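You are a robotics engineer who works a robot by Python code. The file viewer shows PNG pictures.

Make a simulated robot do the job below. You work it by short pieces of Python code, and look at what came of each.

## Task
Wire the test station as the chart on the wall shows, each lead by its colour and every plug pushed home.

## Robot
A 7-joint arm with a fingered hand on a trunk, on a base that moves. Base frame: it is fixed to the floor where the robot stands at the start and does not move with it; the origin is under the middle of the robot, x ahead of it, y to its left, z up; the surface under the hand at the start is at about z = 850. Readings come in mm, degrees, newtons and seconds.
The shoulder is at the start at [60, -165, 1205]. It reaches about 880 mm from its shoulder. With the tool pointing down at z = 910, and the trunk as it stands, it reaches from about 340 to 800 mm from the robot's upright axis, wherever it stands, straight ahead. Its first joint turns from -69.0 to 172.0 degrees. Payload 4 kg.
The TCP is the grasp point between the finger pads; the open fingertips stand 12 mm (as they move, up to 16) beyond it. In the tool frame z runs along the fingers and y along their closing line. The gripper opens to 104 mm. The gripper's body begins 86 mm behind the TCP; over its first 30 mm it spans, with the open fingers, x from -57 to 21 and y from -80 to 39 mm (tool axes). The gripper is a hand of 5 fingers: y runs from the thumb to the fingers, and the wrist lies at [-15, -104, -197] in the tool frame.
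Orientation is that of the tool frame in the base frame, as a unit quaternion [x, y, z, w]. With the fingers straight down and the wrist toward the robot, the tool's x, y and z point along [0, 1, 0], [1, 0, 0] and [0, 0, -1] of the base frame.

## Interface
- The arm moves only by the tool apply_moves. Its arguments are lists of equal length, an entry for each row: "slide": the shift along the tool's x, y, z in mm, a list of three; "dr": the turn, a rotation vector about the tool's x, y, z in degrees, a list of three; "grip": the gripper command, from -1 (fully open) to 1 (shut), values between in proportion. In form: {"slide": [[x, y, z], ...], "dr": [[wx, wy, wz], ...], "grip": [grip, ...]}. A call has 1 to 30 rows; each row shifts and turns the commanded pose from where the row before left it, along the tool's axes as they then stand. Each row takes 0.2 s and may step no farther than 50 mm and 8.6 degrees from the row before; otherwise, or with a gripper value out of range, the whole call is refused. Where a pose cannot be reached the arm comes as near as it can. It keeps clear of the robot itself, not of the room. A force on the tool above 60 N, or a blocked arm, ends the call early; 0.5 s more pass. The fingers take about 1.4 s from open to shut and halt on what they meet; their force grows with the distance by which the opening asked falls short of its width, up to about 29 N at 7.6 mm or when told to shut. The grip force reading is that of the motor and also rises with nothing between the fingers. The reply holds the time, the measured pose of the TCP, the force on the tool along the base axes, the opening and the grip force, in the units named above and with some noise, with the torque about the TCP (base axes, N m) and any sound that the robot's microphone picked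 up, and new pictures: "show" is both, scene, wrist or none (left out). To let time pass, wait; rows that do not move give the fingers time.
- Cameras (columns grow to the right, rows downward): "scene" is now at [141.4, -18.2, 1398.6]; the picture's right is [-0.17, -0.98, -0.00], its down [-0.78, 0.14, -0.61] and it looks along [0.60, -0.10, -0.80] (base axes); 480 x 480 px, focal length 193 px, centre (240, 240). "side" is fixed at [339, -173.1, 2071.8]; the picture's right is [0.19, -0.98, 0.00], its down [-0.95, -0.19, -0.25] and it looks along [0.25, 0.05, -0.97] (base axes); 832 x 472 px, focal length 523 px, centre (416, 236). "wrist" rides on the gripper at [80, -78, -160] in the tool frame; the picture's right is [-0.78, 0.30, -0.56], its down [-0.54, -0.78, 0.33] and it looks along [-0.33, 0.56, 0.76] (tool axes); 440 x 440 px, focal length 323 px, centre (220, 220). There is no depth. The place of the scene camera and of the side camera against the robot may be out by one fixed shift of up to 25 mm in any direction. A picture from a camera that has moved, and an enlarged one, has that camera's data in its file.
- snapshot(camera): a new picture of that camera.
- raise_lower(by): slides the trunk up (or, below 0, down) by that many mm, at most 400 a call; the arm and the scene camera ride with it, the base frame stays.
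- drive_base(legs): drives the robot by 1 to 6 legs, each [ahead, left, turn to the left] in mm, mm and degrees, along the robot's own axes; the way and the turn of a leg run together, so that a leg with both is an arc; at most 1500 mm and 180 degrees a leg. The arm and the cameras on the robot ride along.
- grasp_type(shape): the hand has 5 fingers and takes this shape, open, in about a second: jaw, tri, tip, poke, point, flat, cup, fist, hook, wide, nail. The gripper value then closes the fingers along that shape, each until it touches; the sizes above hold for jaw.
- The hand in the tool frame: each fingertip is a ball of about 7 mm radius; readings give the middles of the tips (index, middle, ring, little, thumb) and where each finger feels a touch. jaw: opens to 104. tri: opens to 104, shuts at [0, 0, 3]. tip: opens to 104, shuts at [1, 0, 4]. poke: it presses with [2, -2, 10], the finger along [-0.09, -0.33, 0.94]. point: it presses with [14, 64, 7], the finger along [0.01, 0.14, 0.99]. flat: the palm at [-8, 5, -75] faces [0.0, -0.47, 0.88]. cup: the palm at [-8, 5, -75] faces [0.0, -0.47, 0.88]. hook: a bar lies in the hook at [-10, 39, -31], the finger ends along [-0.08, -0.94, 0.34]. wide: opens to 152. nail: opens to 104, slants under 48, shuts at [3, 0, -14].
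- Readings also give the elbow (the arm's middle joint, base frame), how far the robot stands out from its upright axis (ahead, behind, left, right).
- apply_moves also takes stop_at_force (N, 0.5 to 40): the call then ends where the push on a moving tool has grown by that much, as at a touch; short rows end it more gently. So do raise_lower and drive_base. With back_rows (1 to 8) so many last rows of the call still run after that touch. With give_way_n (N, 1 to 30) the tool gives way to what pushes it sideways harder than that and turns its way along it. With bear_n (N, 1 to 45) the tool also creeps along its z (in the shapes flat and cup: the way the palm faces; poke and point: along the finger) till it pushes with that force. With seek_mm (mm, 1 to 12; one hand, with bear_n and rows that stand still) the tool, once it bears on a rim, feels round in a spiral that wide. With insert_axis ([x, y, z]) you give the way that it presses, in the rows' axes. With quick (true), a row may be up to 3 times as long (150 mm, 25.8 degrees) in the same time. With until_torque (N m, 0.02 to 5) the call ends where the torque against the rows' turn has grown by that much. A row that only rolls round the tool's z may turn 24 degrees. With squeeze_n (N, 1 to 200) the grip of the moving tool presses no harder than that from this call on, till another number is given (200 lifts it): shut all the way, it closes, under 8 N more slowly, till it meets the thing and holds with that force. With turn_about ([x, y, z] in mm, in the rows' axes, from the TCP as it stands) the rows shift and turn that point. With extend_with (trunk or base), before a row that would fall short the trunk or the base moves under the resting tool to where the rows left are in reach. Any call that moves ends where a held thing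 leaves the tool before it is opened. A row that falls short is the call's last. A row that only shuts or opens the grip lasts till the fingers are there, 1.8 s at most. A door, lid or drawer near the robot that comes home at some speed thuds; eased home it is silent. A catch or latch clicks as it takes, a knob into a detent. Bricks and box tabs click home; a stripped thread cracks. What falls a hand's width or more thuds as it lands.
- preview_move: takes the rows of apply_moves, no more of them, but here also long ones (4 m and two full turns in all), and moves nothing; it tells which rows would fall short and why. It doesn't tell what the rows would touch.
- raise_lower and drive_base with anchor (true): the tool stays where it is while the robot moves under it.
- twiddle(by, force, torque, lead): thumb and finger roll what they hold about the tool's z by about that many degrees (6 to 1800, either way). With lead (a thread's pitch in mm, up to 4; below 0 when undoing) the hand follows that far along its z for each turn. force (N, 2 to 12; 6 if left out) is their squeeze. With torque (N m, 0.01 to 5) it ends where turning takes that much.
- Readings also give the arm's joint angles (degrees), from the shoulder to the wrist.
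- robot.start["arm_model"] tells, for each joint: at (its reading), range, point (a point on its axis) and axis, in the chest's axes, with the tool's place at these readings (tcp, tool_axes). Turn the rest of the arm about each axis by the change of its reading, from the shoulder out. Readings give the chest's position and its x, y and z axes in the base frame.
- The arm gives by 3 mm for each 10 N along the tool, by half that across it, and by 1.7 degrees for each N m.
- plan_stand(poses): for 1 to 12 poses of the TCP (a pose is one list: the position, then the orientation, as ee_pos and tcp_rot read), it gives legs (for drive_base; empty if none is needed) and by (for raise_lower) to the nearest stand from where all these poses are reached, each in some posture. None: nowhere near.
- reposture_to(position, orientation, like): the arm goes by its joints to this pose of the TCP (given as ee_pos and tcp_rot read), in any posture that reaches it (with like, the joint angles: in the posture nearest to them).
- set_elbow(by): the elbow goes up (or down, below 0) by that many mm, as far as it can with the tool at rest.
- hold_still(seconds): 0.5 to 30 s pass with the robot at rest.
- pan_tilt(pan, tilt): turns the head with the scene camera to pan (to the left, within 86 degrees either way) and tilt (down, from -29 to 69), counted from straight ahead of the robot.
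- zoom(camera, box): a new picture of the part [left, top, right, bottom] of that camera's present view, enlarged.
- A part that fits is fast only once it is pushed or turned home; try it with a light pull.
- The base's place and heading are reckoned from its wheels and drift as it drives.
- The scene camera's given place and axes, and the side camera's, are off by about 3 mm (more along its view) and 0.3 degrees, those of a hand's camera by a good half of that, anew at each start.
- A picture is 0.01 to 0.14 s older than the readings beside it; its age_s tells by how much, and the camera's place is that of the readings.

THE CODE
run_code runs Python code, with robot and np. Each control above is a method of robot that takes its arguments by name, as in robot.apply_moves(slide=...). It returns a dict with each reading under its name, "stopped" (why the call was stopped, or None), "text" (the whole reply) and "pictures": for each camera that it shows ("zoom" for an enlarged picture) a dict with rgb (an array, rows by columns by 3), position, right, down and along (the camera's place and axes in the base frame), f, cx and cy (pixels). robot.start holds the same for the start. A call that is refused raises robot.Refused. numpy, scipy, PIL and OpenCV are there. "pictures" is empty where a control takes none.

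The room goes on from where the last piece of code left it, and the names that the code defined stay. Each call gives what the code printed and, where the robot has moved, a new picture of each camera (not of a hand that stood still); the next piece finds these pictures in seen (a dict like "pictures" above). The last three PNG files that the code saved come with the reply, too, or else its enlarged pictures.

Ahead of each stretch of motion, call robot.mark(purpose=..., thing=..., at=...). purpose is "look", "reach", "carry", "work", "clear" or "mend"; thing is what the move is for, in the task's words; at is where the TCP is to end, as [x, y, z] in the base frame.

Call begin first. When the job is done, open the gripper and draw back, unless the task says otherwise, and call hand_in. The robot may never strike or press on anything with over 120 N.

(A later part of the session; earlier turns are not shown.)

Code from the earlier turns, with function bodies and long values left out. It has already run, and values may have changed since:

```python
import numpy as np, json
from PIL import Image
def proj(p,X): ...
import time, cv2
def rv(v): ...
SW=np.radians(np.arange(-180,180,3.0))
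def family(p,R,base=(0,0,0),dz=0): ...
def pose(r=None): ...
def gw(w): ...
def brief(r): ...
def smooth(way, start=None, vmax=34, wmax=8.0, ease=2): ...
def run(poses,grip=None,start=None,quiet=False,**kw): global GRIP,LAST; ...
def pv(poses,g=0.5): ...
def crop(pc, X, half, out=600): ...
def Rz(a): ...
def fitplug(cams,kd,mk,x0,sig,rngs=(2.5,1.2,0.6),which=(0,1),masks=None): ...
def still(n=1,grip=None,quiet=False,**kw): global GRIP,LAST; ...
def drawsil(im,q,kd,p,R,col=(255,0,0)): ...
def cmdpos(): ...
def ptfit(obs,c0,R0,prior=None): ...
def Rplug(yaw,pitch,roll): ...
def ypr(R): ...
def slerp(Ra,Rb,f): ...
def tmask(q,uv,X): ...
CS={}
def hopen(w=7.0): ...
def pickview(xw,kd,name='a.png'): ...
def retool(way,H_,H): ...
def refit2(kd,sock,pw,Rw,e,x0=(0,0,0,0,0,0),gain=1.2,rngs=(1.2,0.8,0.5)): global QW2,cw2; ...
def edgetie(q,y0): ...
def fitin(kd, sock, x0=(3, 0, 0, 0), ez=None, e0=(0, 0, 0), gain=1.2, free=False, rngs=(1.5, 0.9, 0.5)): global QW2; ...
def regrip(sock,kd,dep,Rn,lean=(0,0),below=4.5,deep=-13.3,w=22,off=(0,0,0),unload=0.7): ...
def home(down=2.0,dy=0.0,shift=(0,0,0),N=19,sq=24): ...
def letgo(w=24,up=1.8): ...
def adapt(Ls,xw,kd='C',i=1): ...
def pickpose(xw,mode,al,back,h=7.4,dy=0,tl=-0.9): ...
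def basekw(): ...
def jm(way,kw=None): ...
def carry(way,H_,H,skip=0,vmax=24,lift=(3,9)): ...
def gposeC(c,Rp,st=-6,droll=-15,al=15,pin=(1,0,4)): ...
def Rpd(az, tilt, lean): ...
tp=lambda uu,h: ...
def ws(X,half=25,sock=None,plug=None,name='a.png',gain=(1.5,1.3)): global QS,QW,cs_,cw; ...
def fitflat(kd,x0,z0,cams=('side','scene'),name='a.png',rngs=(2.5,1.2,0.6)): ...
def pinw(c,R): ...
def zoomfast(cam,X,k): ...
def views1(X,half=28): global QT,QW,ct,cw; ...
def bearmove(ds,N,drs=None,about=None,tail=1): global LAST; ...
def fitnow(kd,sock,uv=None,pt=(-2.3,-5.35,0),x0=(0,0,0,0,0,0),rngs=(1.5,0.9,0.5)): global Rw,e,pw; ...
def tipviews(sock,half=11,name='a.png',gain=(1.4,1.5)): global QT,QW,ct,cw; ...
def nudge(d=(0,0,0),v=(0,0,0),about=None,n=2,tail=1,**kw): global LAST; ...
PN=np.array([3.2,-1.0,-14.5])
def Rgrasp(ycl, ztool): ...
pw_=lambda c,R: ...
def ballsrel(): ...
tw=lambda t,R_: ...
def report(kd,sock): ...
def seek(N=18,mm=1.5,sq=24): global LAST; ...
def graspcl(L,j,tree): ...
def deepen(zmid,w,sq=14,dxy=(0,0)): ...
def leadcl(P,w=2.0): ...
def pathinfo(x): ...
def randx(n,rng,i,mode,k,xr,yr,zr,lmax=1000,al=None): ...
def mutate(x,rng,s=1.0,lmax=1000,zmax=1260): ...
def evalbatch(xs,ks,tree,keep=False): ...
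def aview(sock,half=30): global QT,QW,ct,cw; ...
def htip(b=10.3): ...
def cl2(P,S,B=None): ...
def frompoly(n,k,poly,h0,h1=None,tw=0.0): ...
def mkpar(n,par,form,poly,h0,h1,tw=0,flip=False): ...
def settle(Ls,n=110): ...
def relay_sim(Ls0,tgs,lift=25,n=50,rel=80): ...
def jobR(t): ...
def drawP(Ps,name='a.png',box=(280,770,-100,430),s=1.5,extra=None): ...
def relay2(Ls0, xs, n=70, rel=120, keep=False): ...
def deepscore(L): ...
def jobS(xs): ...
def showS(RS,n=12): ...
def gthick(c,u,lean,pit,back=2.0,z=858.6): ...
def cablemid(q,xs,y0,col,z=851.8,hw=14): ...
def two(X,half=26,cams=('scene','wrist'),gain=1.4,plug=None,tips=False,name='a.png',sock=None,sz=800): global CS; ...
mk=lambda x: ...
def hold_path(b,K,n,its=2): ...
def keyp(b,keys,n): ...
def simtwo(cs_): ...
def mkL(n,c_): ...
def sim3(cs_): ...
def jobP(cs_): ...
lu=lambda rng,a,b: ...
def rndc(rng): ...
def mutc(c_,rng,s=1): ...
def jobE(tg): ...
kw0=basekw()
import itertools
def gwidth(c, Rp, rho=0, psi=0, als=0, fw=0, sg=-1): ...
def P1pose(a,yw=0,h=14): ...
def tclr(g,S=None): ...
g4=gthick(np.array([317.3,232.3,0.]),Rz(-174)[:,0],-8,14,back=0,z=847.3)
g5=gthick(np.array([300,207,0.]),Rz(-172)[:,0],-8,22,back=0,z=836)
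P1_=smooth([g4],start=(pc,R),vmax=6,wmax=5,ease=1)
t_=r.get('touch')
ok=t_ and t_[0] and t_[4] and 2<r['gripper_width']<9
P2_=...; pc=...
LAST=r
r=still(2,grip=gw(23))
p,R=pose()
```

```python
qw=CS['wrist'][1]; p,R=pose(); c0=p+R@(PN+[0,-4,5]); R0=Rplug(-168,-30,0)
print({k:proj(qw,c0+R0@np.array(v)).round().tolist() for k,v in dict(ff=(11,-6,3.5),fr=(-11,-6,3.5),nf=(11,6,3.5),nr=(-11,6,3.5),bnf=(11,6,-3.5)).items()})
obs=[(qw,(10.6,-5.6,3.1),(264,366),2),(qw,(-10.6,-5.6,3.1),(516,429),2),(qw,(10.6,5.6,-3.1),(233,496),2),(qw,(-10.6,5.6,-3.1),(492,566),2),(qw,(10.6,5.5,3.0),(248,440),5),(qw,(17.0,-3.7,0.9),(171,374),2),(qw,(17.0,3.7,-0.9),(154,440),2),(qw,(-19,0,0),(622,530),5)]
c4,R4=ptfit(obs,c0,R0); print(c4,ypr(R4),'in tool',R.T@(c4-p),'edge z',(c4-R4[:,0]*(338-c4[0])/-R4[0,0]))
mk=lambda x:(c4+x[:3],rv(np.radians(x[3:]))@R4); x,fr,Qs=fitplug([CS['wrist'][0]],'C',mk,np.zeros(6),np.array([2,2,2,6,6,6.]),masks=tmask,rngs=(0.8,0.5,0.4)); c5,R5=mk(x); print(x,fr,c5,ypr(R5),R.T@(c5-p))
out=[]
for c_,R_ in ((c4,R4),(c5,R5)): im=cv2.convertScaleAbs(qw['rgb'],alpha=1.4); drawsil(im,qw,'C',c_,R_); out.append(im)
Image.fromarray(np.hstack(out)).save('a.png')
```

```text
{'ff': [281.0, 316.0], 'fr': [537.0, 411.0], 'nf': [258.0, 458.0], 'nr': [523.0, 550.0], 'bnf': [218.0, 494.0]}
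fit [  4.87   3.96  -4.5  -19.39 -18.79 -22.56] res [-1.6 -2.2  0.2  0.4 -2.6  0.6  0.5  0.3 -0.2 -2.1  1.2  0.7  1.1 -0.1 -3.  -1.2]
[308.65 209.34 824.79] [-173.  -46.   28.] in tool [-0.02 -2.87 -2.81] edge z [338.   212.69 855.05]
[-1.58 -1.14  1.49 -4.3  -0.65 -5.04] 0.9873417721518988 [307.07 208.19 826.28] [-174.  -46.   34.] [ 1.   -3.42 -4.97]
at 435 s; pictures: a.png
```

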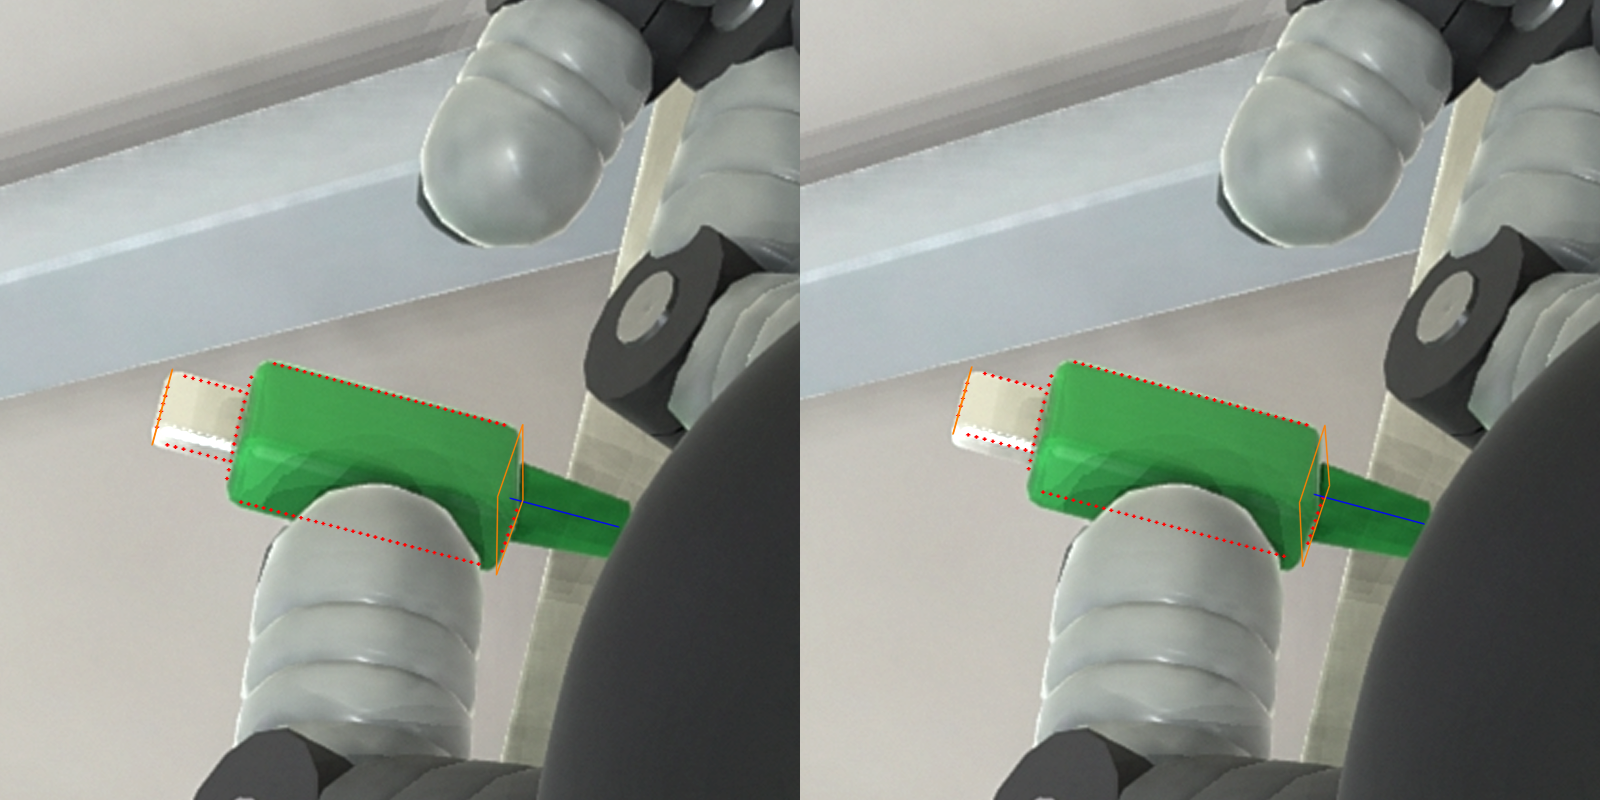

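```python
c4=(c4+c5)/2
for als in (5,12,18,24):
    print(als,[(rho,tclr(g),int(jm([g])[0])) for rho in (0,-8) for g in [gwidth(c4,R4,rho,0,als,-1.5)]])
g6=gwidth(c4,R4,-5,0,15,-1.5); p,R=pose(); pc=cmdpos(); P=smooth([g6],start=(pc,R),vmax=6,wmax=6,ease=1); print(len(P),pv(P,gw(24)),[tclr(x) for x in P]); print([np.round([R4.T@(a+b_@np.array(LAST['fingertips'][i])-c4) for i in (0,4)],0).tolist() for a,b_ in P])
```

```text
5 [(0, 3.1, 3), (-8, 6.6, -8)]
12 [(0, -1.4, 5), (-8, 2.0, -6)]
18 [(0, -5.1, 8), (-8, -2.0, -1)]
24 [(0, -8.0, 12), (-8, -5.7, 6)]
7 would fall short: row 5, 6 (row 5: joint 5, 7 at its end (1 is at the shoulder); short by 2.0 mm and 3.0 degrees; another posture of the arm reaches the last pose; with extend_with the robot looks for a place from which the rows are in reach) [14.6, 12.3, 9.6, 6.8, 3.8, 0.5, -1.2]
[[[-3.0, -11.0, 20.0], [1.0, 20.0, -1.0]], [[-3.0, -13.0, 17.0], [1.0, 20.0, -2.0]], [[-3.0, -15.0, 14.0], [0.0, 20.0, -2.0]], [[-3.0, -16.0, 10.0], [0.0, 20.0, -2.0]], [[-3.0, -18.0, 7.0], [0.0, 19.0, -2.0]], [[-3.0, -19.0, 3.0], [0.0, 18.0, -3.0]], [[-3.0, -20.0, 1.0], [0.0, 18.0, -3.0]]]
at 435 s; pictures: scene, wrist, side
```

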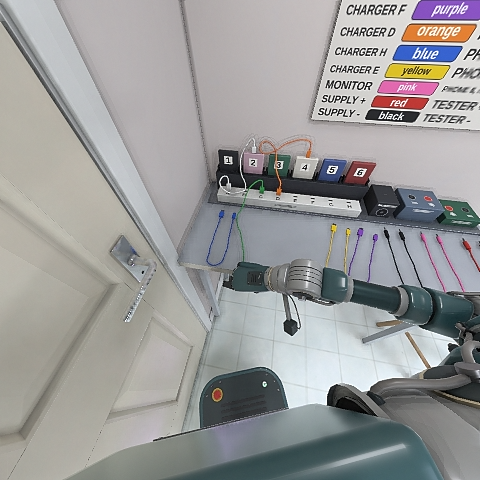

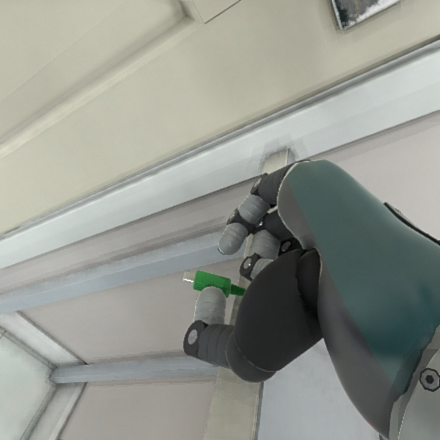

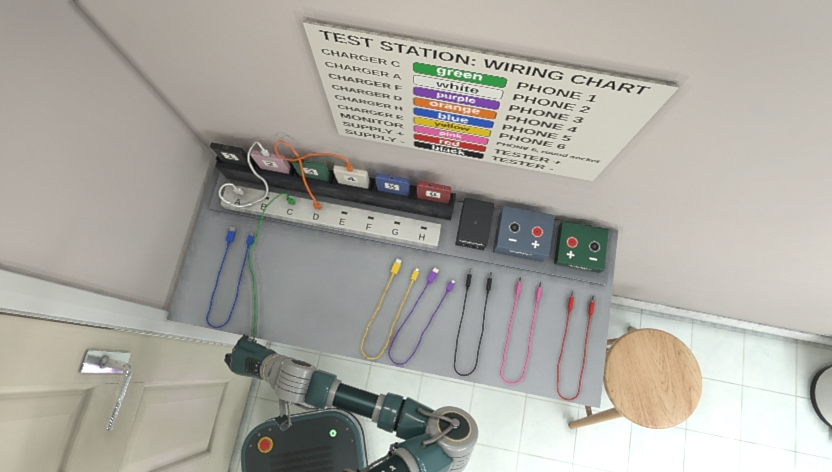

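```python
def bestq(g,kw):
    f=family(*g,**kw)
    if f is None: return -99,None,None
    q,m=f[0][0]; sw=np.degrees(SW); ok=(sw>15)&(sw<150)&(q[:,4]<20)&(q[:,5]>14); mm=np.where(ok,m,-99); j=mm.argmax(); return mm[j],q[j].round().astype(int).tolist(),f[1][j].round().astype(int).tolist()
o=[]
for dz in (-135,-25,80,180):
    k_=dict(base=kw0['base'],dz=dz); o=[]
    for rho,psi,als in itertools.product((5,0,-7,-14),(-12,0,12),(-5,3,10,17)):
        g=gwidth(c4,R4,rho,psi,als,-0.5); m,q,el=bestq(g,k_); t_=tclr(g); o.append((min(m/3,t_)-abs(rho)*0.05-abs(psi)*0.05+als*0.05,rho,psi,als,round(m),t_,q,el))
    o.sort(key=lambda a:-a[0]); print(dz)
    for a in o[:5]: print('   ',a[1:])
```

```text
-135
    (5, 12, 3, 3, 2.9, [67, 31, -86, 141, -147, 110, -168], [369, -63, 954])
    (0, 12, 10, 3, 0.4, [66, 36, -82, 141, -141, 102, -168], [365, -91, 960])
    (5, 0, 3, 1, 2.4, [65, 31, -90, 143, -158, 113, -158], [367, -61, 946])
    (-14, 12, 17, 1, 1.6, [19, 17, -29, 143, -154, 113, 144], [199, -51, 766])
    (0, 12, 3, 1, 5.0, [40, 29, -62, 143, -162, 114, 167], [299, -77, 844])
-25
    (5, 0, 3, 9, 2.4, [93, 12, -138, 132, -155, 90, -114], [388, 55, 1184])
    (0, 12, 3, 8, 5.0, [95, 18, -137, 133, -156, 78, -128], [393, 21, 1196])
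    (5, 12, 3, 13, 2.9, [89, 20, -130, 131, -151, 85, -135], [394, 10, 1164])
    (5, 12, -5, 9, 8.3, [93, 11, -138, 132, -155, 88, -128], [388, 58, 1184])
    (5, -12, 10, 6, 1.9, [94, 10, -141, 133, -157, 91, -98], [387, 62, 1190])
80
    (5, 12, 3, 4, 2.9, [81, 10, -143, 117, -160, 77, -124], [381, 60, 1221])
    (0, 12, 10, 2, 0.4, [84, 14, -144, 119, -162, 68, -122], [388, 38, 1237])
    (5, 0, 3, 0, 2.4, [81, 6, -147, 117, -164, 85, -108], [374, 83, 1215])
    (0, 0, 10, -4, 0.0, [85, 9, -150, 119, -168, 76, -103], [382, 68, 1238])
    (0, 12, 3, -2, 5.0, [84, 10, -147, 119, -166, 74, -119], [382, 64, 1234])
180
    (5, 12, 3, -2, 2.9, [70, 5, -149, 99, -165, 70, -119], [354, 82, 1253])
    (0, 12, 10, -4, 0.4, [73, 7, -151, 101, -168, 61, -114], [364, 74, 1273])
    (5, 0, 10, -4, -2.1, [70, 4, -151, 100, -167, 72, -103], [354, 86, 1257])
    (5, 12, 10, 2, -1.6, [70, 9, -145, 99, -162, 65, -122], [361, 60, 1257])
    (5, 0, 3, -6, 2.4, [67, 3, -151, 98, -170, 79, -106], [345, 91, 1240])
at 435 s; pictures: none, as the robot has not moved
```

```python
def bestq(g,kw,j6=14,ez=None):
    f=family(*g,**kw)
    if f is None: return -99,None,None
    q,m=f[0][0]; sw=np.degrees(SW); el=f[1]; ok=(sw>15)&(sw<150)&(q[:,4]<20)&(q[:,5]>j6)&((el[:,2]>925)|(el[:,0]<265)); mm=np.where(ok,m,-99); j=mm.argmax(); return mm[j],q[j].round().astype(int).tolist(),el[j].round().astype(int).tolist()
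g6=gwidth(c4,R4,-6,0,8,-1.0); print(tclr(g6)); o=[]
for bx,by,byw,dz in itertools.product((-61,-110,-160,-210),(60,124,170),(0,20,35),(-220,-135,-25,80)):
    k_=dict(base=(bx,by,byw),dz=dz); a=bestq(g6,k_); b_=max([bestq(P1pose(8),dict(base=(bx,by,byw),dz=z),j6=22)+(z,) for z in (-220,-135,-25)],key=lambda a:a[0]); o.append((min(a[0],b_[0]),(bx,by,byw,dz),round(a[0]),a[1],round(b_[0]),b_[1],b_[3]))
o.sort(key=lambda a:-a[0])
for a in o[:14]: print(a[1:])
```

```text
3.8
((-110, 60, 20, -135), 12, [76, 33, -92, 132, -150, 87, -158], 27, [96, 13, -86, 47, -137, 22, 143], -220)
((-160, 124, 20, -135), 11, [88, 48, -104, 133, -147, 70, -159], 35, [87, 12, -53, 37, -124, 25, 97], -220)
((-210, 124, 35, -135), 11, [16, 47, -18, 133, -153, 87, 158], 35, [73, 24, -21, 37, -128, 25, 72], -135)
((-110, 60, 20, -220), 10, [84, 33, -83, 134, -135, 92, -160], 27, [96, 13, -86, 47, -137, 22, 143], -220)
((-160, 60, 35, -135), 10, [73, 56, -88, 134, -149, 81, -160], 32, [93, 31, -78, 46, -132, 22, 128], -220)
((-110, 170, 0, -135), 10, [88, 31, -105, 134, -147, 69, -161], 19, [89, -4, -62, 39, -118, 23, 99], -220)
((-160, 124, 20, -220), 9, [103, 49, -102, 135, -130, 71, -162], 35, [87, 12, -53, 37, -124, 25, 97], -220)
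((-210, 124, 35, -220), 9, [28, 39, -11, 135, -147, 106, 151], 35, [73, 24, -21, 37, -128, 25, 72], -135)
((-61, 60, 0, -220), 16, [93, 8, -90, 128, -132, 86, -155], 8, [93, -15, -72, 36, -136, 22, 129], -220)
((-61, 60, 0, -135), 17, [86, 7, -102, 127, -146, 82, -150], 8, [93, -15, -72, 36, -136, 22, 129], -220)
((-61, 60, 0, -25), 9, [102, -13, -136, 118, -155, 63, -111], 8, [93, -15, -72, 36, -136, 22, 129], -220)
((-160, 60, 35, -220), 8, [86, 56, -84, 136, -133, 86, -163], 32, [93, 31, -78, 46, -132, 22, 128], -220)
((-61, 124, 0, -135), 8, [74, 21, -95, 136, -151, 86, -163], 22, [96, -1, -84, 52, -137, 22, 143], -220)
((-110, 170, 0, -220), 8, [47, 16, -48, 136, -148, 107, 157], 19, [89, -4, -62, 39, -118, 23, 99], -220)
at 435 s; pictures: none, as the robot has not moved
```

```python
def bestq(g,kw,j6=14,j7=(0,180)):
    f=family(*g,**kw)
    if f is None: return -99,None,None
    q,m=f[0][0]; sw=np.degrees(SW); el=f[1]; ok=(sw>10)&(sw<150)&(q[:,4]<20)&(q[:,5]>j6)&((el[:,2]>925)|(el[:,0]<265))&(q[:,6]>j7[0])&(q[:,6]<j7[1]); mm=np.where(ok,m,-99); j=mm.argmax(); return mm[j],q[j].round().astype(int).tolist(),el[j].round().astype(int).tolist()
for dz in (-135,-25,80,180):
    k_=dict(base=kw0['base'],dz=dz); o=[]
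    for rho,psi,als in itertools.product((0,-7,-14,-20),(-20,-10,0,10,20),(0,8,16,24)):
        g=gwidth(c4,R4,rho,psi,als,-0.5); m,q,el=bestq(g,k_); t_=tclr(g); o.append((min(m/3,t_)-abs(rho)*0.03-abs(psi)*0.03,rho,psi,als,round(m),t_,q,el))
    o.sort(key=lambda a:-a[0]); print(dz)
    for a in o[:4]: print('   ',a[1:])
g6=gwidth(c4,R4,-10,0,10,-1.0); print(tclr(g6)); o=[]
for bx,by,byw,dz in itertools.product((-61,-120,-180,-240),(124,170),(20,35,50,65),(-135,-25,80)):
    k_=dict(base=(bx,by,byw),dz=dz); a=bestq(g6,k_); b_=max([bestq(P1pose(8),dict(base=(bx,by,byw),dz=z),j6=22)+(z,) for z in (-220,-135,-25)],key=lambda a:a[0]); o.append((min(a[0],b_[0]),(bx,by,byw,dz),round(a[0]),a[1],round(b_[0]),b_[1],b_[3]))
o.sort(key=lambda a:-a[0])
for a in o[:12]: print(a[1:])
```

```text
-135
    (-20, 20, 24, 7, 2.5, [30, 28, -34, 137, -132, 107, 152], [262, -94, 815])
    (-14, 20, 16, 4, 4.7, [30, 27, -39, 140, -143, 110, 152], [261, -84, 811])
    (-20, 20, 16, 3, 7.3, [20, 20, -28, 141, -145, 111, 138], [212, -64, 774])
    (-7, 20, 8, 1, 6.8, [31, 24, -46, 142, -155, 114, 151], [260, -69, 807])
-25
    (-14, 20, 16, 12, 4.7, [27, 39, -58, 132, -152, 84, 158], [251, -154, 943])
    (-20, 20, 16, 11, 7.3, [9, 30, -37, 133, -153, 85, 136], [168, -140, 888])
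    (-20, 10, 16, 8, 4.6, [17, 44, -51, 135, -156, 70, 159], [215, -190, 941])
    (-20, 20, 24, 14, 2.5, [9, 25, -31, 130, -149, 94, 136], [163, -110, 874])
80
    (-20, 20, 24, 15, 2.5, [26, 43, -67, 117, -149, 61, 156], [245, -170, 1055])
    (-20, 20, 16, 5, 7.3, [15, 40, -58, 119, -159, 61, 148], [201, -177, 1028])
    (-20, -20, 24, 9, 1.5, [-23, 13, -15, 119, -155, 42, 131], [-24, -117, 972])
    (-14, 20, 16, 3, 4.7, [32, 42, -77, 119, -161, 64, 167], [263, -161, 1063])
180
    (-20, 20, 24, 10, 2.5, [19, 37, -67, 101, -154, 49, 150], [214, -151, 1121])
    (-20, 0, 16, 5, 4.0, [-17, 13, -21, 102, -159, 38, 114], [2, -104, 1063])
    (-20, -10, 16, 5, 4.8, [-20, 13, -20, 101, -159, 28, 120], [-9, -111, 1067])
    (-20, -20, 24, 19, 1.5, [-21, 12, -16, 100, -145, 27, 118], [-17, -105, 1067])
4.2
((-240, 170, 65, 80), 19, [-27, 4, 47, 114, -145, 54, 103], 51, [36, 66, 9, 53, -112, 30, 71], -135)
((-240, 170, 65, -25), 16, [-12, -1, 62, 128, -148, 82, 96], 51, [36, 66, 9, 53, -112, 30, 71], -135)
((-180, 170, 65, 80), 16, [-30, -7, 46, 122, -148, 53, 100], 49, [71, 92, -57, 72, -115, 22, 116], -220)
((-240, 170, 50, -25), 15, [-27, 32, 25, 126, -149, 63, 134], 43, [62, 46, -8, 45, -120, 31, 66], -135)
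((-240, 124, 65, -25), 14, [-34, 24, 39, 128, -150, 63, 134], 47, [47, 64, -4, 49, -116, 27, 76], -135)
((-240, 170, 35, -135), 14, [7, 26, 11, 130, -149, 93, 126], 21, [78, 23, -8, 23, -118, 28, 46], -135)
((-180, 124, 20, -135), 13, [32, 36, -38, 130, -151, 86, 157], 25, [78, 2, -15, 27, -132, 23, 63], -135)
((-240, 170, 35, -25), 12, [-5, 48, -8, 121, -152, 60, 148], 21, [78, 23, -8, 23, -118, 28, 46], -135)
((-240, 170, 50, 80), 12, [-20, 11, 28, 112, -152, 55, 108], 43, [62, 46, -8, 45, -120, 31, 66], -135)
((-120, 170, 65, 80), 11, [-41, -11, 37, 128, -153, 45, 107], 33, [135, 99, -113, 89, -131, 33, 126], -220)
((-240, 124, 65, 80), 11, [-21, 3, 43, 113, -153, 56, 106], 47, [47, 64, -4, 49, -116, 27, 76], -135)
((-180, 170, 20, -135), 11, [16, 26, -16, 133, -153, 92, 137], 37, [75, 14, -37, 39, -121, 23, 78], -135)
at 435 s; pictures: none, as the robot has not moved
```

```python
o=[]
for dz in (-25,20):
    k_=dict(base=kw0['base'],dz=dz)
    for rho,psi,als in itertools.product((-6,-9,-12,-15),(4,8,12,16,20),(10,14,18,22)):
        g=gwidth(c4,R4,rho,psi,als,0.5); m,q,el=bestq(g,k_); t_=tclr(g,hopen(3))
        if m>3 and t_>1: o.append((np.hypot(rho*1.6,psi),dz,rho,psi,als,round(m),t_,q,el))
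o.sort(key=lambda a:a[0])
for a in o[:12]: print(a[1:])
print(basekw())
```

```text
(-25, -6, 16, 14, 4, 2.0, [30, 37, -64, 132, -160, 90, 167], [262, -136, 943])
(-25, -9, 16, 14, 5, 3.2, [28, 39, -62, 133, -159, 87, 165], [255, -147, 942])
(-25, -6, 20, 10, 4, 5.7, [34, 38, -69, 133, -160, 90, 166], [274, -134, 953])
(-25, -6, 20, 14, 7, 3.2, [32, 36, -64, 131, -157, 92, 164], [267, -129, 944])
(20, -6, 20, 14, 3, 3.2, [31, 38, -70, 126, -161, 84, 166], [262, -137, 989])
(-25, -12, 12, 14, 3, 3.3, [28, 42, -63, 135, -161, 80, 168], [252, -166, 952])
(-25, -9, 20, 10, 5, 7.0, [35, 40, -70, 133, -159, 85, 166], [278, -146, 964])
(-25, -9, 20, 14, 8, 4.5, [30, 38, -62, 132, -156, 89, 162], [260, -139, 943])
(-25, -9, 20, 18, 11, 2.0, [28, 36, -58, 131, -153, 91, 161], [253, -133, 934])
(20, -9, 20, 14, 4, 4.5, [32, 40, -71, 127, -160, 80, 166], [267, -148, 999])
(20, -9, 20, 18, 7, 2.0, [30, 38, -66, 126, -156, 82, 165], [259, -144, 990])
(-25, -12, 16, 14, 6, 4.4, [29, 41, -63, 134, -158, 82, 165], [258, -159, 953])
{'base': (-61.0, 124.4, 20.3), 'dz': -19.799999999999955}
at 435 s; pictures: none, as the robot has not moved
```

```python
g6=gwidth(c4,R4,-9,16,15,0.3); p,R=pose(); pc=cmdpos(); P=smooth([g6],start=(pc,R),vmax=6,wmax=6,ease=1); t_=pv(P,gw(24)); print(len(P),t_,[tclr(x) for x in P]); print([np.round([R4.T@(a+b_@np.array(LAST['fingertips'][i])-c4) for i in (0,4)],0).tolist() for a,b_ in P])
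if t_.startswith('every'):
    robot.mark(purpose='reach',thing='green small plug, by its narrow sides',at=g6[0].round().tolist())
    r=run(P,start=(pc,R),stop_at_force=3); p,R=pose(); two(c4,tips=True,half=30,plug=('C',c4,R4))
```

```text
7 every row is in reach [14.7, 12.3, 9.7, 7.1, 4.7, 3.0, 2.4]
[[[-3.0, -11.0, 20.0], [1.0, 20.0, -2.0]], [[-1.0, -13.0, 17.0], [-0.0, 20.0, -2.0]], [[-0.0, -14.0, 14.0], [-1.0, 20.0, -2.0]], [[1.0, -16.0, 11.0], [-2.0, 19.0, -3.0]], [[3.0, -17.0, 8.0], [-2.0, 18.0, -3.0]], [[4.0, -19.0, 4.0], [-3.0, 18.0, -4.0]], [[5.0, -19.0, 3.0], [-3.0, 17.0, -4.0]]]
t 437.5 p [316.7, 208.3, 815.9] F [-0.1, -0.2, 0.2] T [0.01, -0.01, 0.04] w 22.8 ff 0.2 q [21, 35, -54, 132, -161, 89, 159] el [224, -138, 920]
   > joints allow a turn about the tool's z of: [0.0, -320.0]
   tips [2.9, 18.9, -13.2] [3.5, -19.0, -14.0]
   err [-0.89  1.83  1.43] [ 0.21  0.04 -0.17]
at 438 s; pictures: scene, wrist, side, a.png
```

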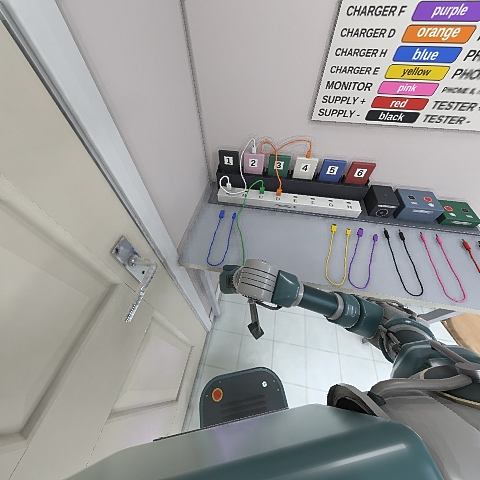

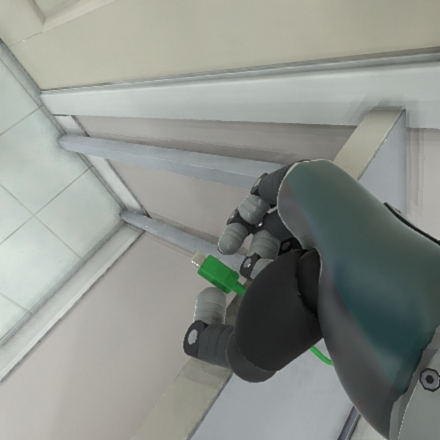

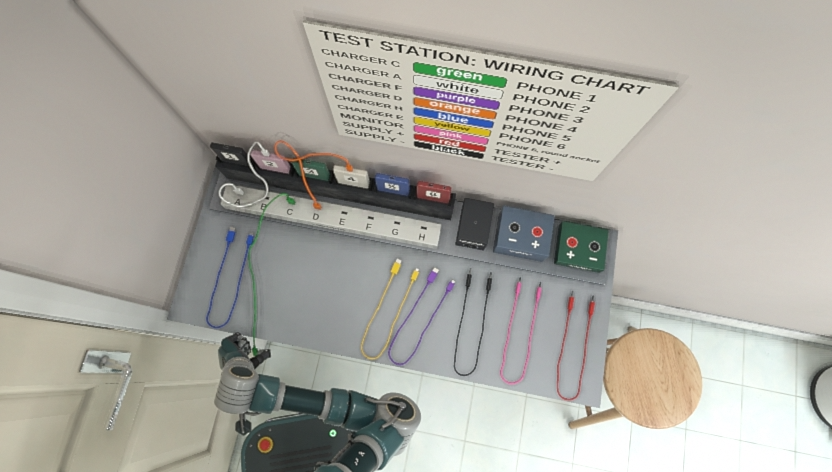

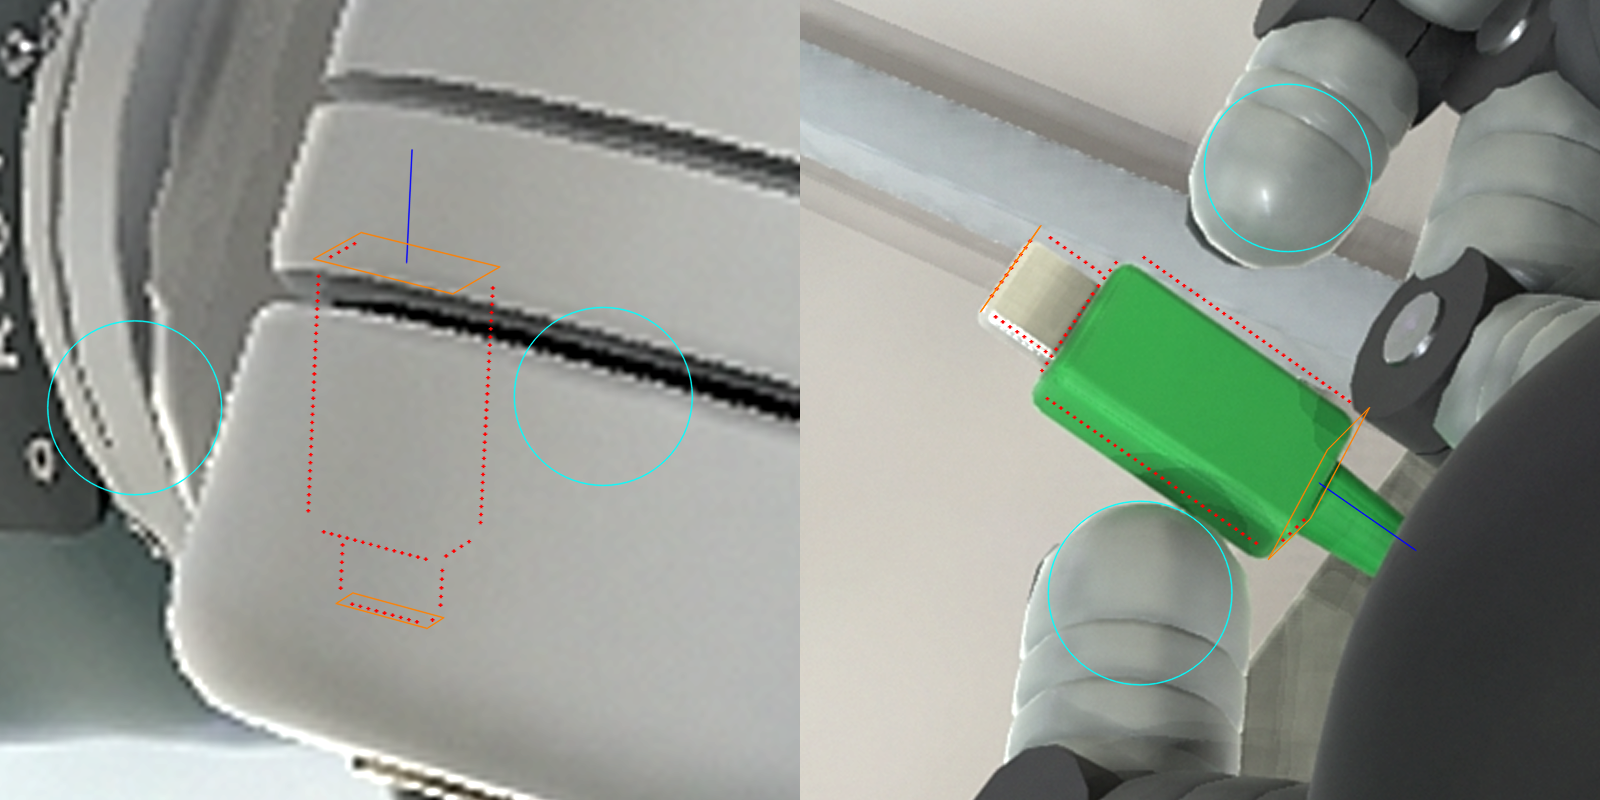

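```python
qw0=qw; two(c4,cams=('side','wrist'),half=26,tips=True,plug=('C',c4,R4),name='b.png'); qw=crop(CS['wrist'][0],c4,30,800)
obs2=obs+[(qw,(10.6,-5.6,3.1),(327,267),2),(qw,(-10.6,-5.6,3.1),(551,420),2),(qw,(10.6,5.6,-3.1),(237,400),2),(qw,(-10.6,5.6,-3.1),(466,553),2),(qw,(17.0,-3.7,0.9),(233,243),2),(qw,(17.0,3.7,-0.9),(183,314),2)]
pw,Rw=ptfit(obs2,c4,R4); print(pw,ypr(Rw)); print(ballsrel())
pw,Rw=ptfit(obs2[8:],c4,R4,prior=[2,2,2,5,5,5]); print(pw,ypr(Rw)); print(ballsrel())
```

```text
fit [-0.35 -0.85  0.49 -2.91  0.43 -2.32] res [-2.  -0.6  0.8  2.5 -1.7  0.4  2.9  0.7  0.5 -2.7  0.5  2.   1.4 -0.5 -2.3 -0.7 -0.6 -4.3  2.4 -0.8 -2.5 -1.1  0.4  2.8  0.1 -0.8 -0.4  1.1]
[307.51 207.92 826.03] [-173.  -45.   32.]
[[  3.78 -21.04   5.94]
 [ -3.41  15.11  -2.91]]
fit [ 1.29 -0.29 -0.93 -5.28  0.65 -4.71] res [-0.9 -2.9  0.3 -0.3 -1.4 -1.5  0.1  1.8  0.4  0.6  1.2  1.   0.6 -0.1 -0.5 -1.1  0.1 -0.9]
[309.16 208.48 824.6 ] [-173.  -44.   35.]
[[  3.96 -19.11   8.73]
 [ -3.16  16.5   -2.17]]
at 438 s; pictures: b.png
```

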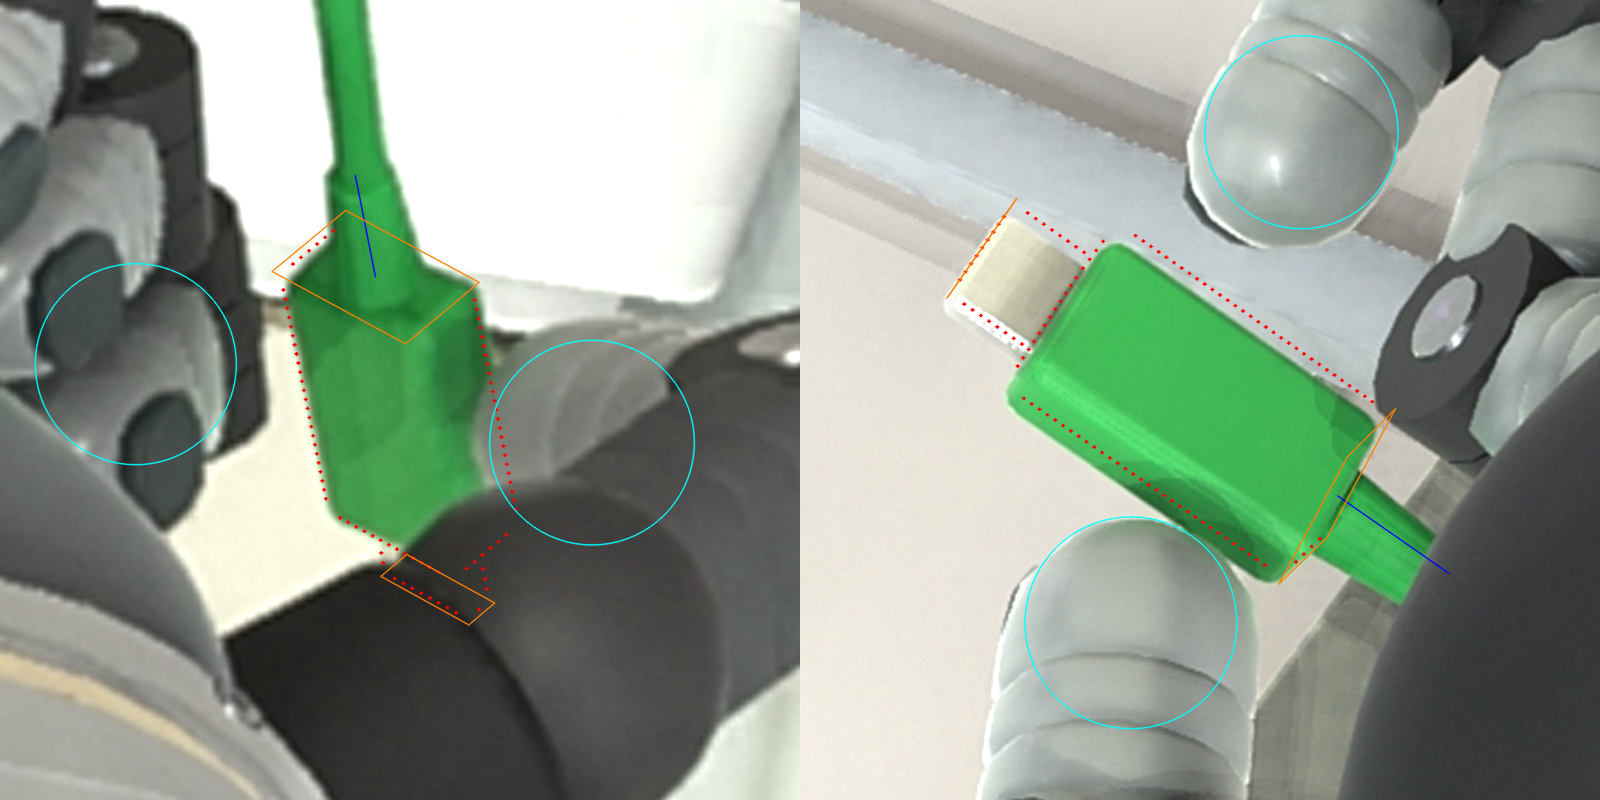

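```python
pw=(c4+np.array([307.51,207.92,826.03]))/2; Rw=Rplug(-173,-45.5,30); print(ballsrel())
p,R=pose(); pc=cmdpos(); m_=p+R@PN
for dr in (5,3.5,2,0):
    Rn=rv(Rw[:,0]*np.radians(dr))@R; tgt=pw+Rw@[0,0.3,-0.8]-Rn@PN; tgt=tgt+(pc-p); t_=pv([(tgt,Rn)],gw(20)); print(dr,t_[:100],tclr((tgt-(pc-p),Rn),hopen(3)))
    if t_.startswith('every'): break
r=run([(pc+(tgt-pc)*f,slerp(R,Rn,f)) for f in (0.5,1,1)],start=(pc,R),grip=gw(19),stop_at_force=3); print(ballsrel())
```

```text
[[  3.84 -20.69   5.36]
 [ -3.49  15.7   -2.36]]
5 every row is in reach -0.2
t 438.4 p [319.4, 204.9, 812.8] F [0.4, -0.1, 0.2] T [-0.04, -0.03, 0.04] w 18.3 ff 0.0 q [22, 32, -55, 131, -164, 95, 160] el [226, -120, 911]
   > joints allow a turn about the tool's z of: [0.0, -360.0]
   tips [3.0, 16.5, -14.1] [3.4, -17.1, -14.7]
   err [ 0.46  1.99 -0.41] [-0.19  0.03  0.16]
[[  3.91 -18.41  -0.61]
 [ -2.82  14.26  -4.73]]
at 438 s; pictures: scene, wrist, side
```

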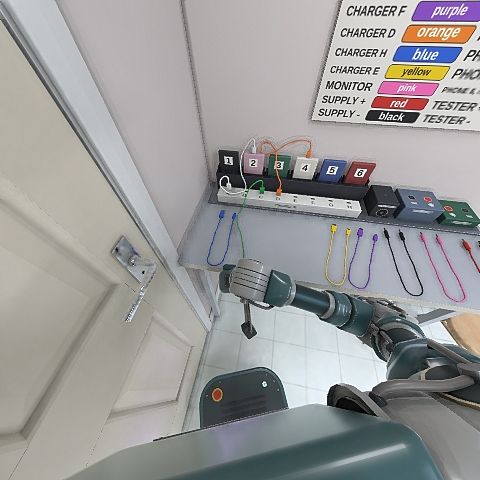

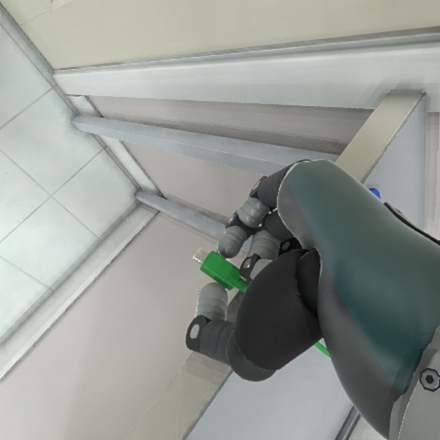

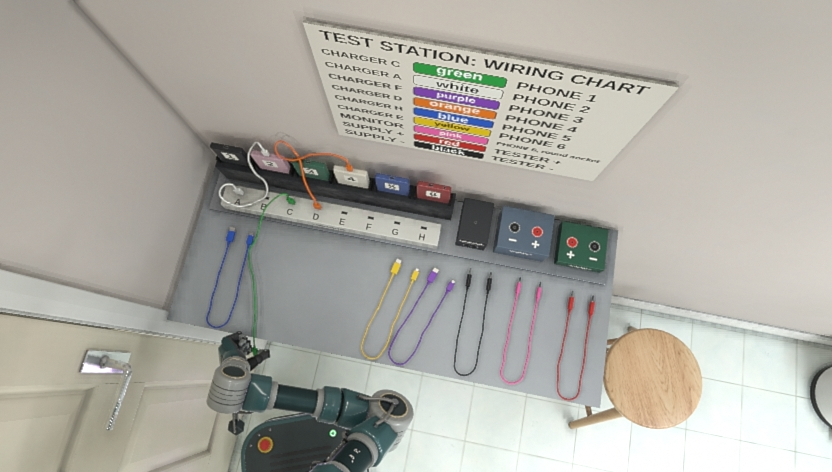

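```python
r=nudge(Rw@np.array([-0.8,1.2,1.9]),n=1,tail=1); print(ballsrel()); two(c4,cams=('side','wrist'),half=26,tips=True,plug=('C',pw,Rw))
```

```text
t 439.1 p [318.6, 203.6, 815.7] F [-0.5, 0.4, -0.3] T [0.01, -0.01, 0.01] w 17.9 ff 0.0 q [23, 32, -55, 131, -164, 95, 160] el [224, -121, 916]
   > joints allow a turn about the tool's z of: [0.0, -360.0]
   tips [3.1, 17.2, -13.0] [3.4, -17.1, -14.7]
[[  3.04 -16.77   0.21]
 [ -4.22  16.64  -2.98]]
at 439 s; pictures: scene, wrist, side, a.png
```

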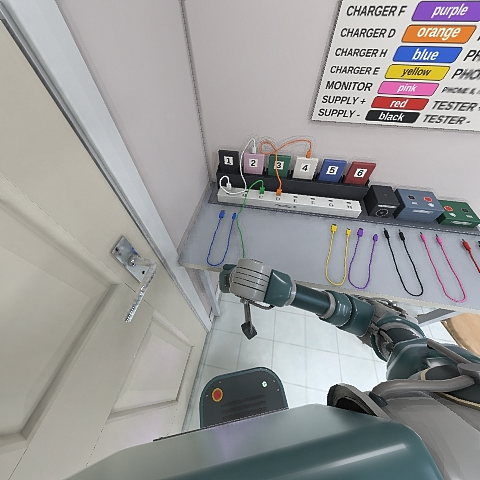

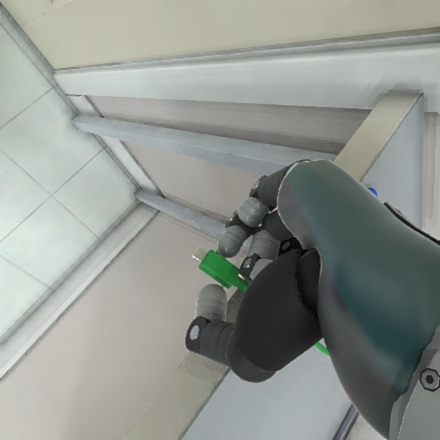

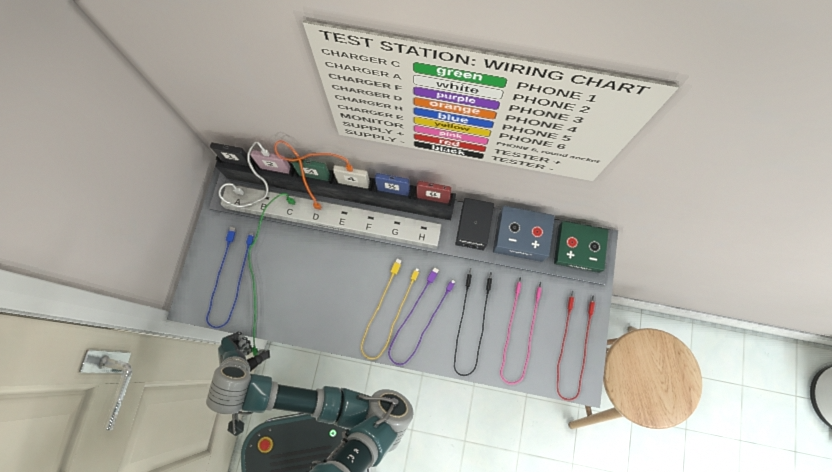

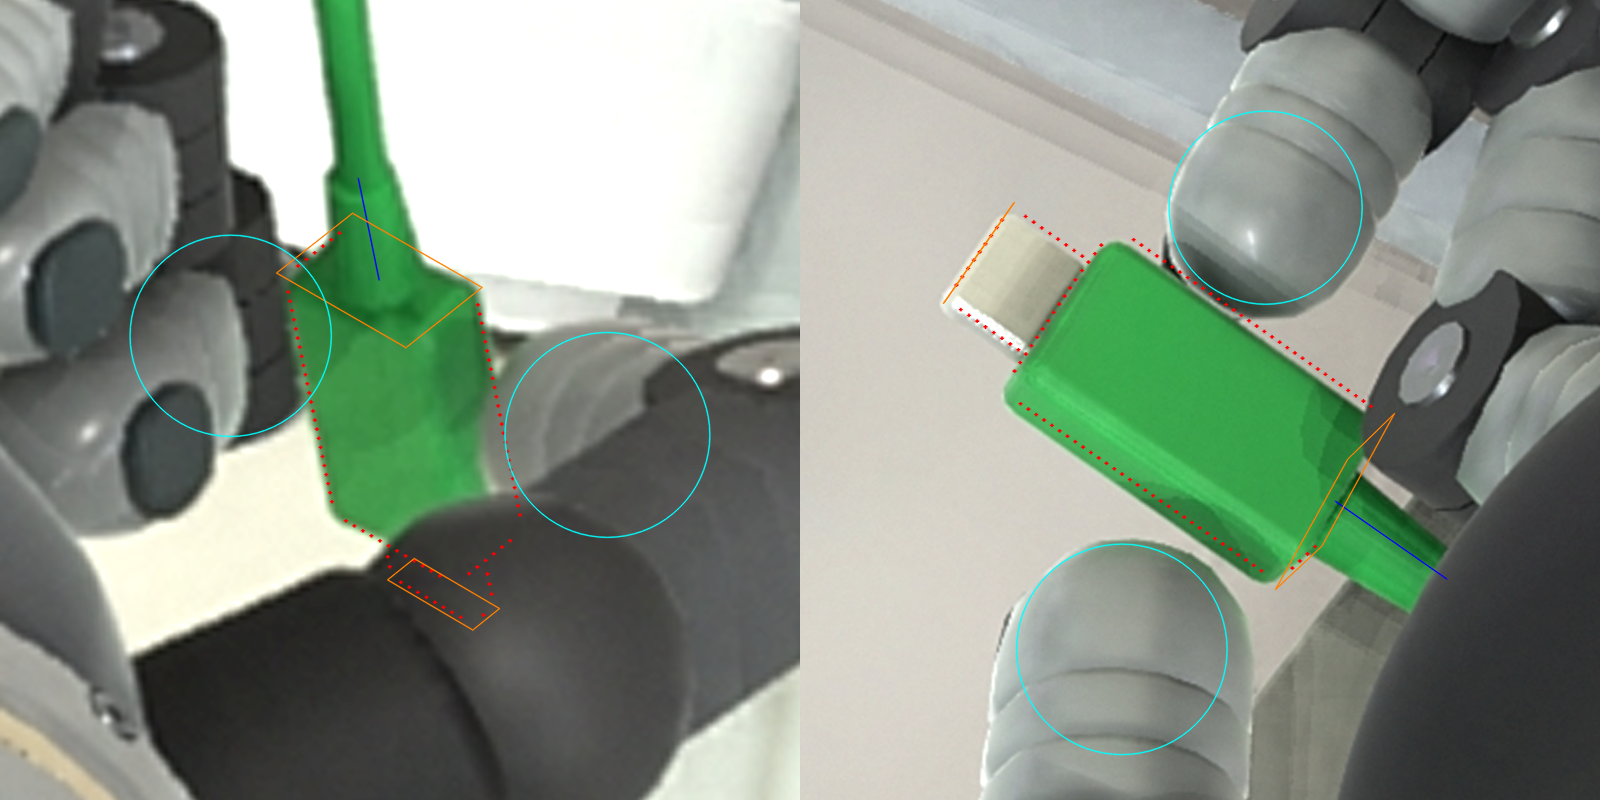

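```python
r=still(1,grip=1,squeeze_n=13); r=still(3); two(c4,cams=('side','wrist'),half=26,tips=True)
```

```text
t 440.4 p [318.4, 203.6, 815.6] F [0.2, -0.3, 0.1] T [0.03, -0.02, 0.05] w 8.0 ff 12.7 q [23, 32, -55, 131, -164, 95, 160] el [224, -119, 912]
   > mean force: [0.22, -0.02, 0.13]
   > touch: [[5.1, 6.4, -13.2], -, -, -, [3.0, -7.1, -15.6]]
   > joints allow a turn about the tool's z of: [0.0, -360.0]
   tips [5.1, 9.2, -13.8] [3.3, -12.6, -15.2]
t 441.4 p [318.4, 203.6, 815.6] F [-0.7, 0.4, 0.0] T [-0.01, -0.02, 0.03] w 7.8 ff 12.7 q [23, 32, -55, 131, -164, 95, 160] el [224, -119, 912]
   > mean force: [-0.26, 0.15, -0.1]
   > touch: [[4.6, 6.1, -13.9], -, -, -, [2.1, -6.8, -15.2]]
   > joints allow a turn about the tool's z of: [0.0, -360.0]
   tips [2.1, 10.3, -13.7] [1.9, -12.4, -16.4]
at 441 s; pictures: scene, wrist, side, a.png
```

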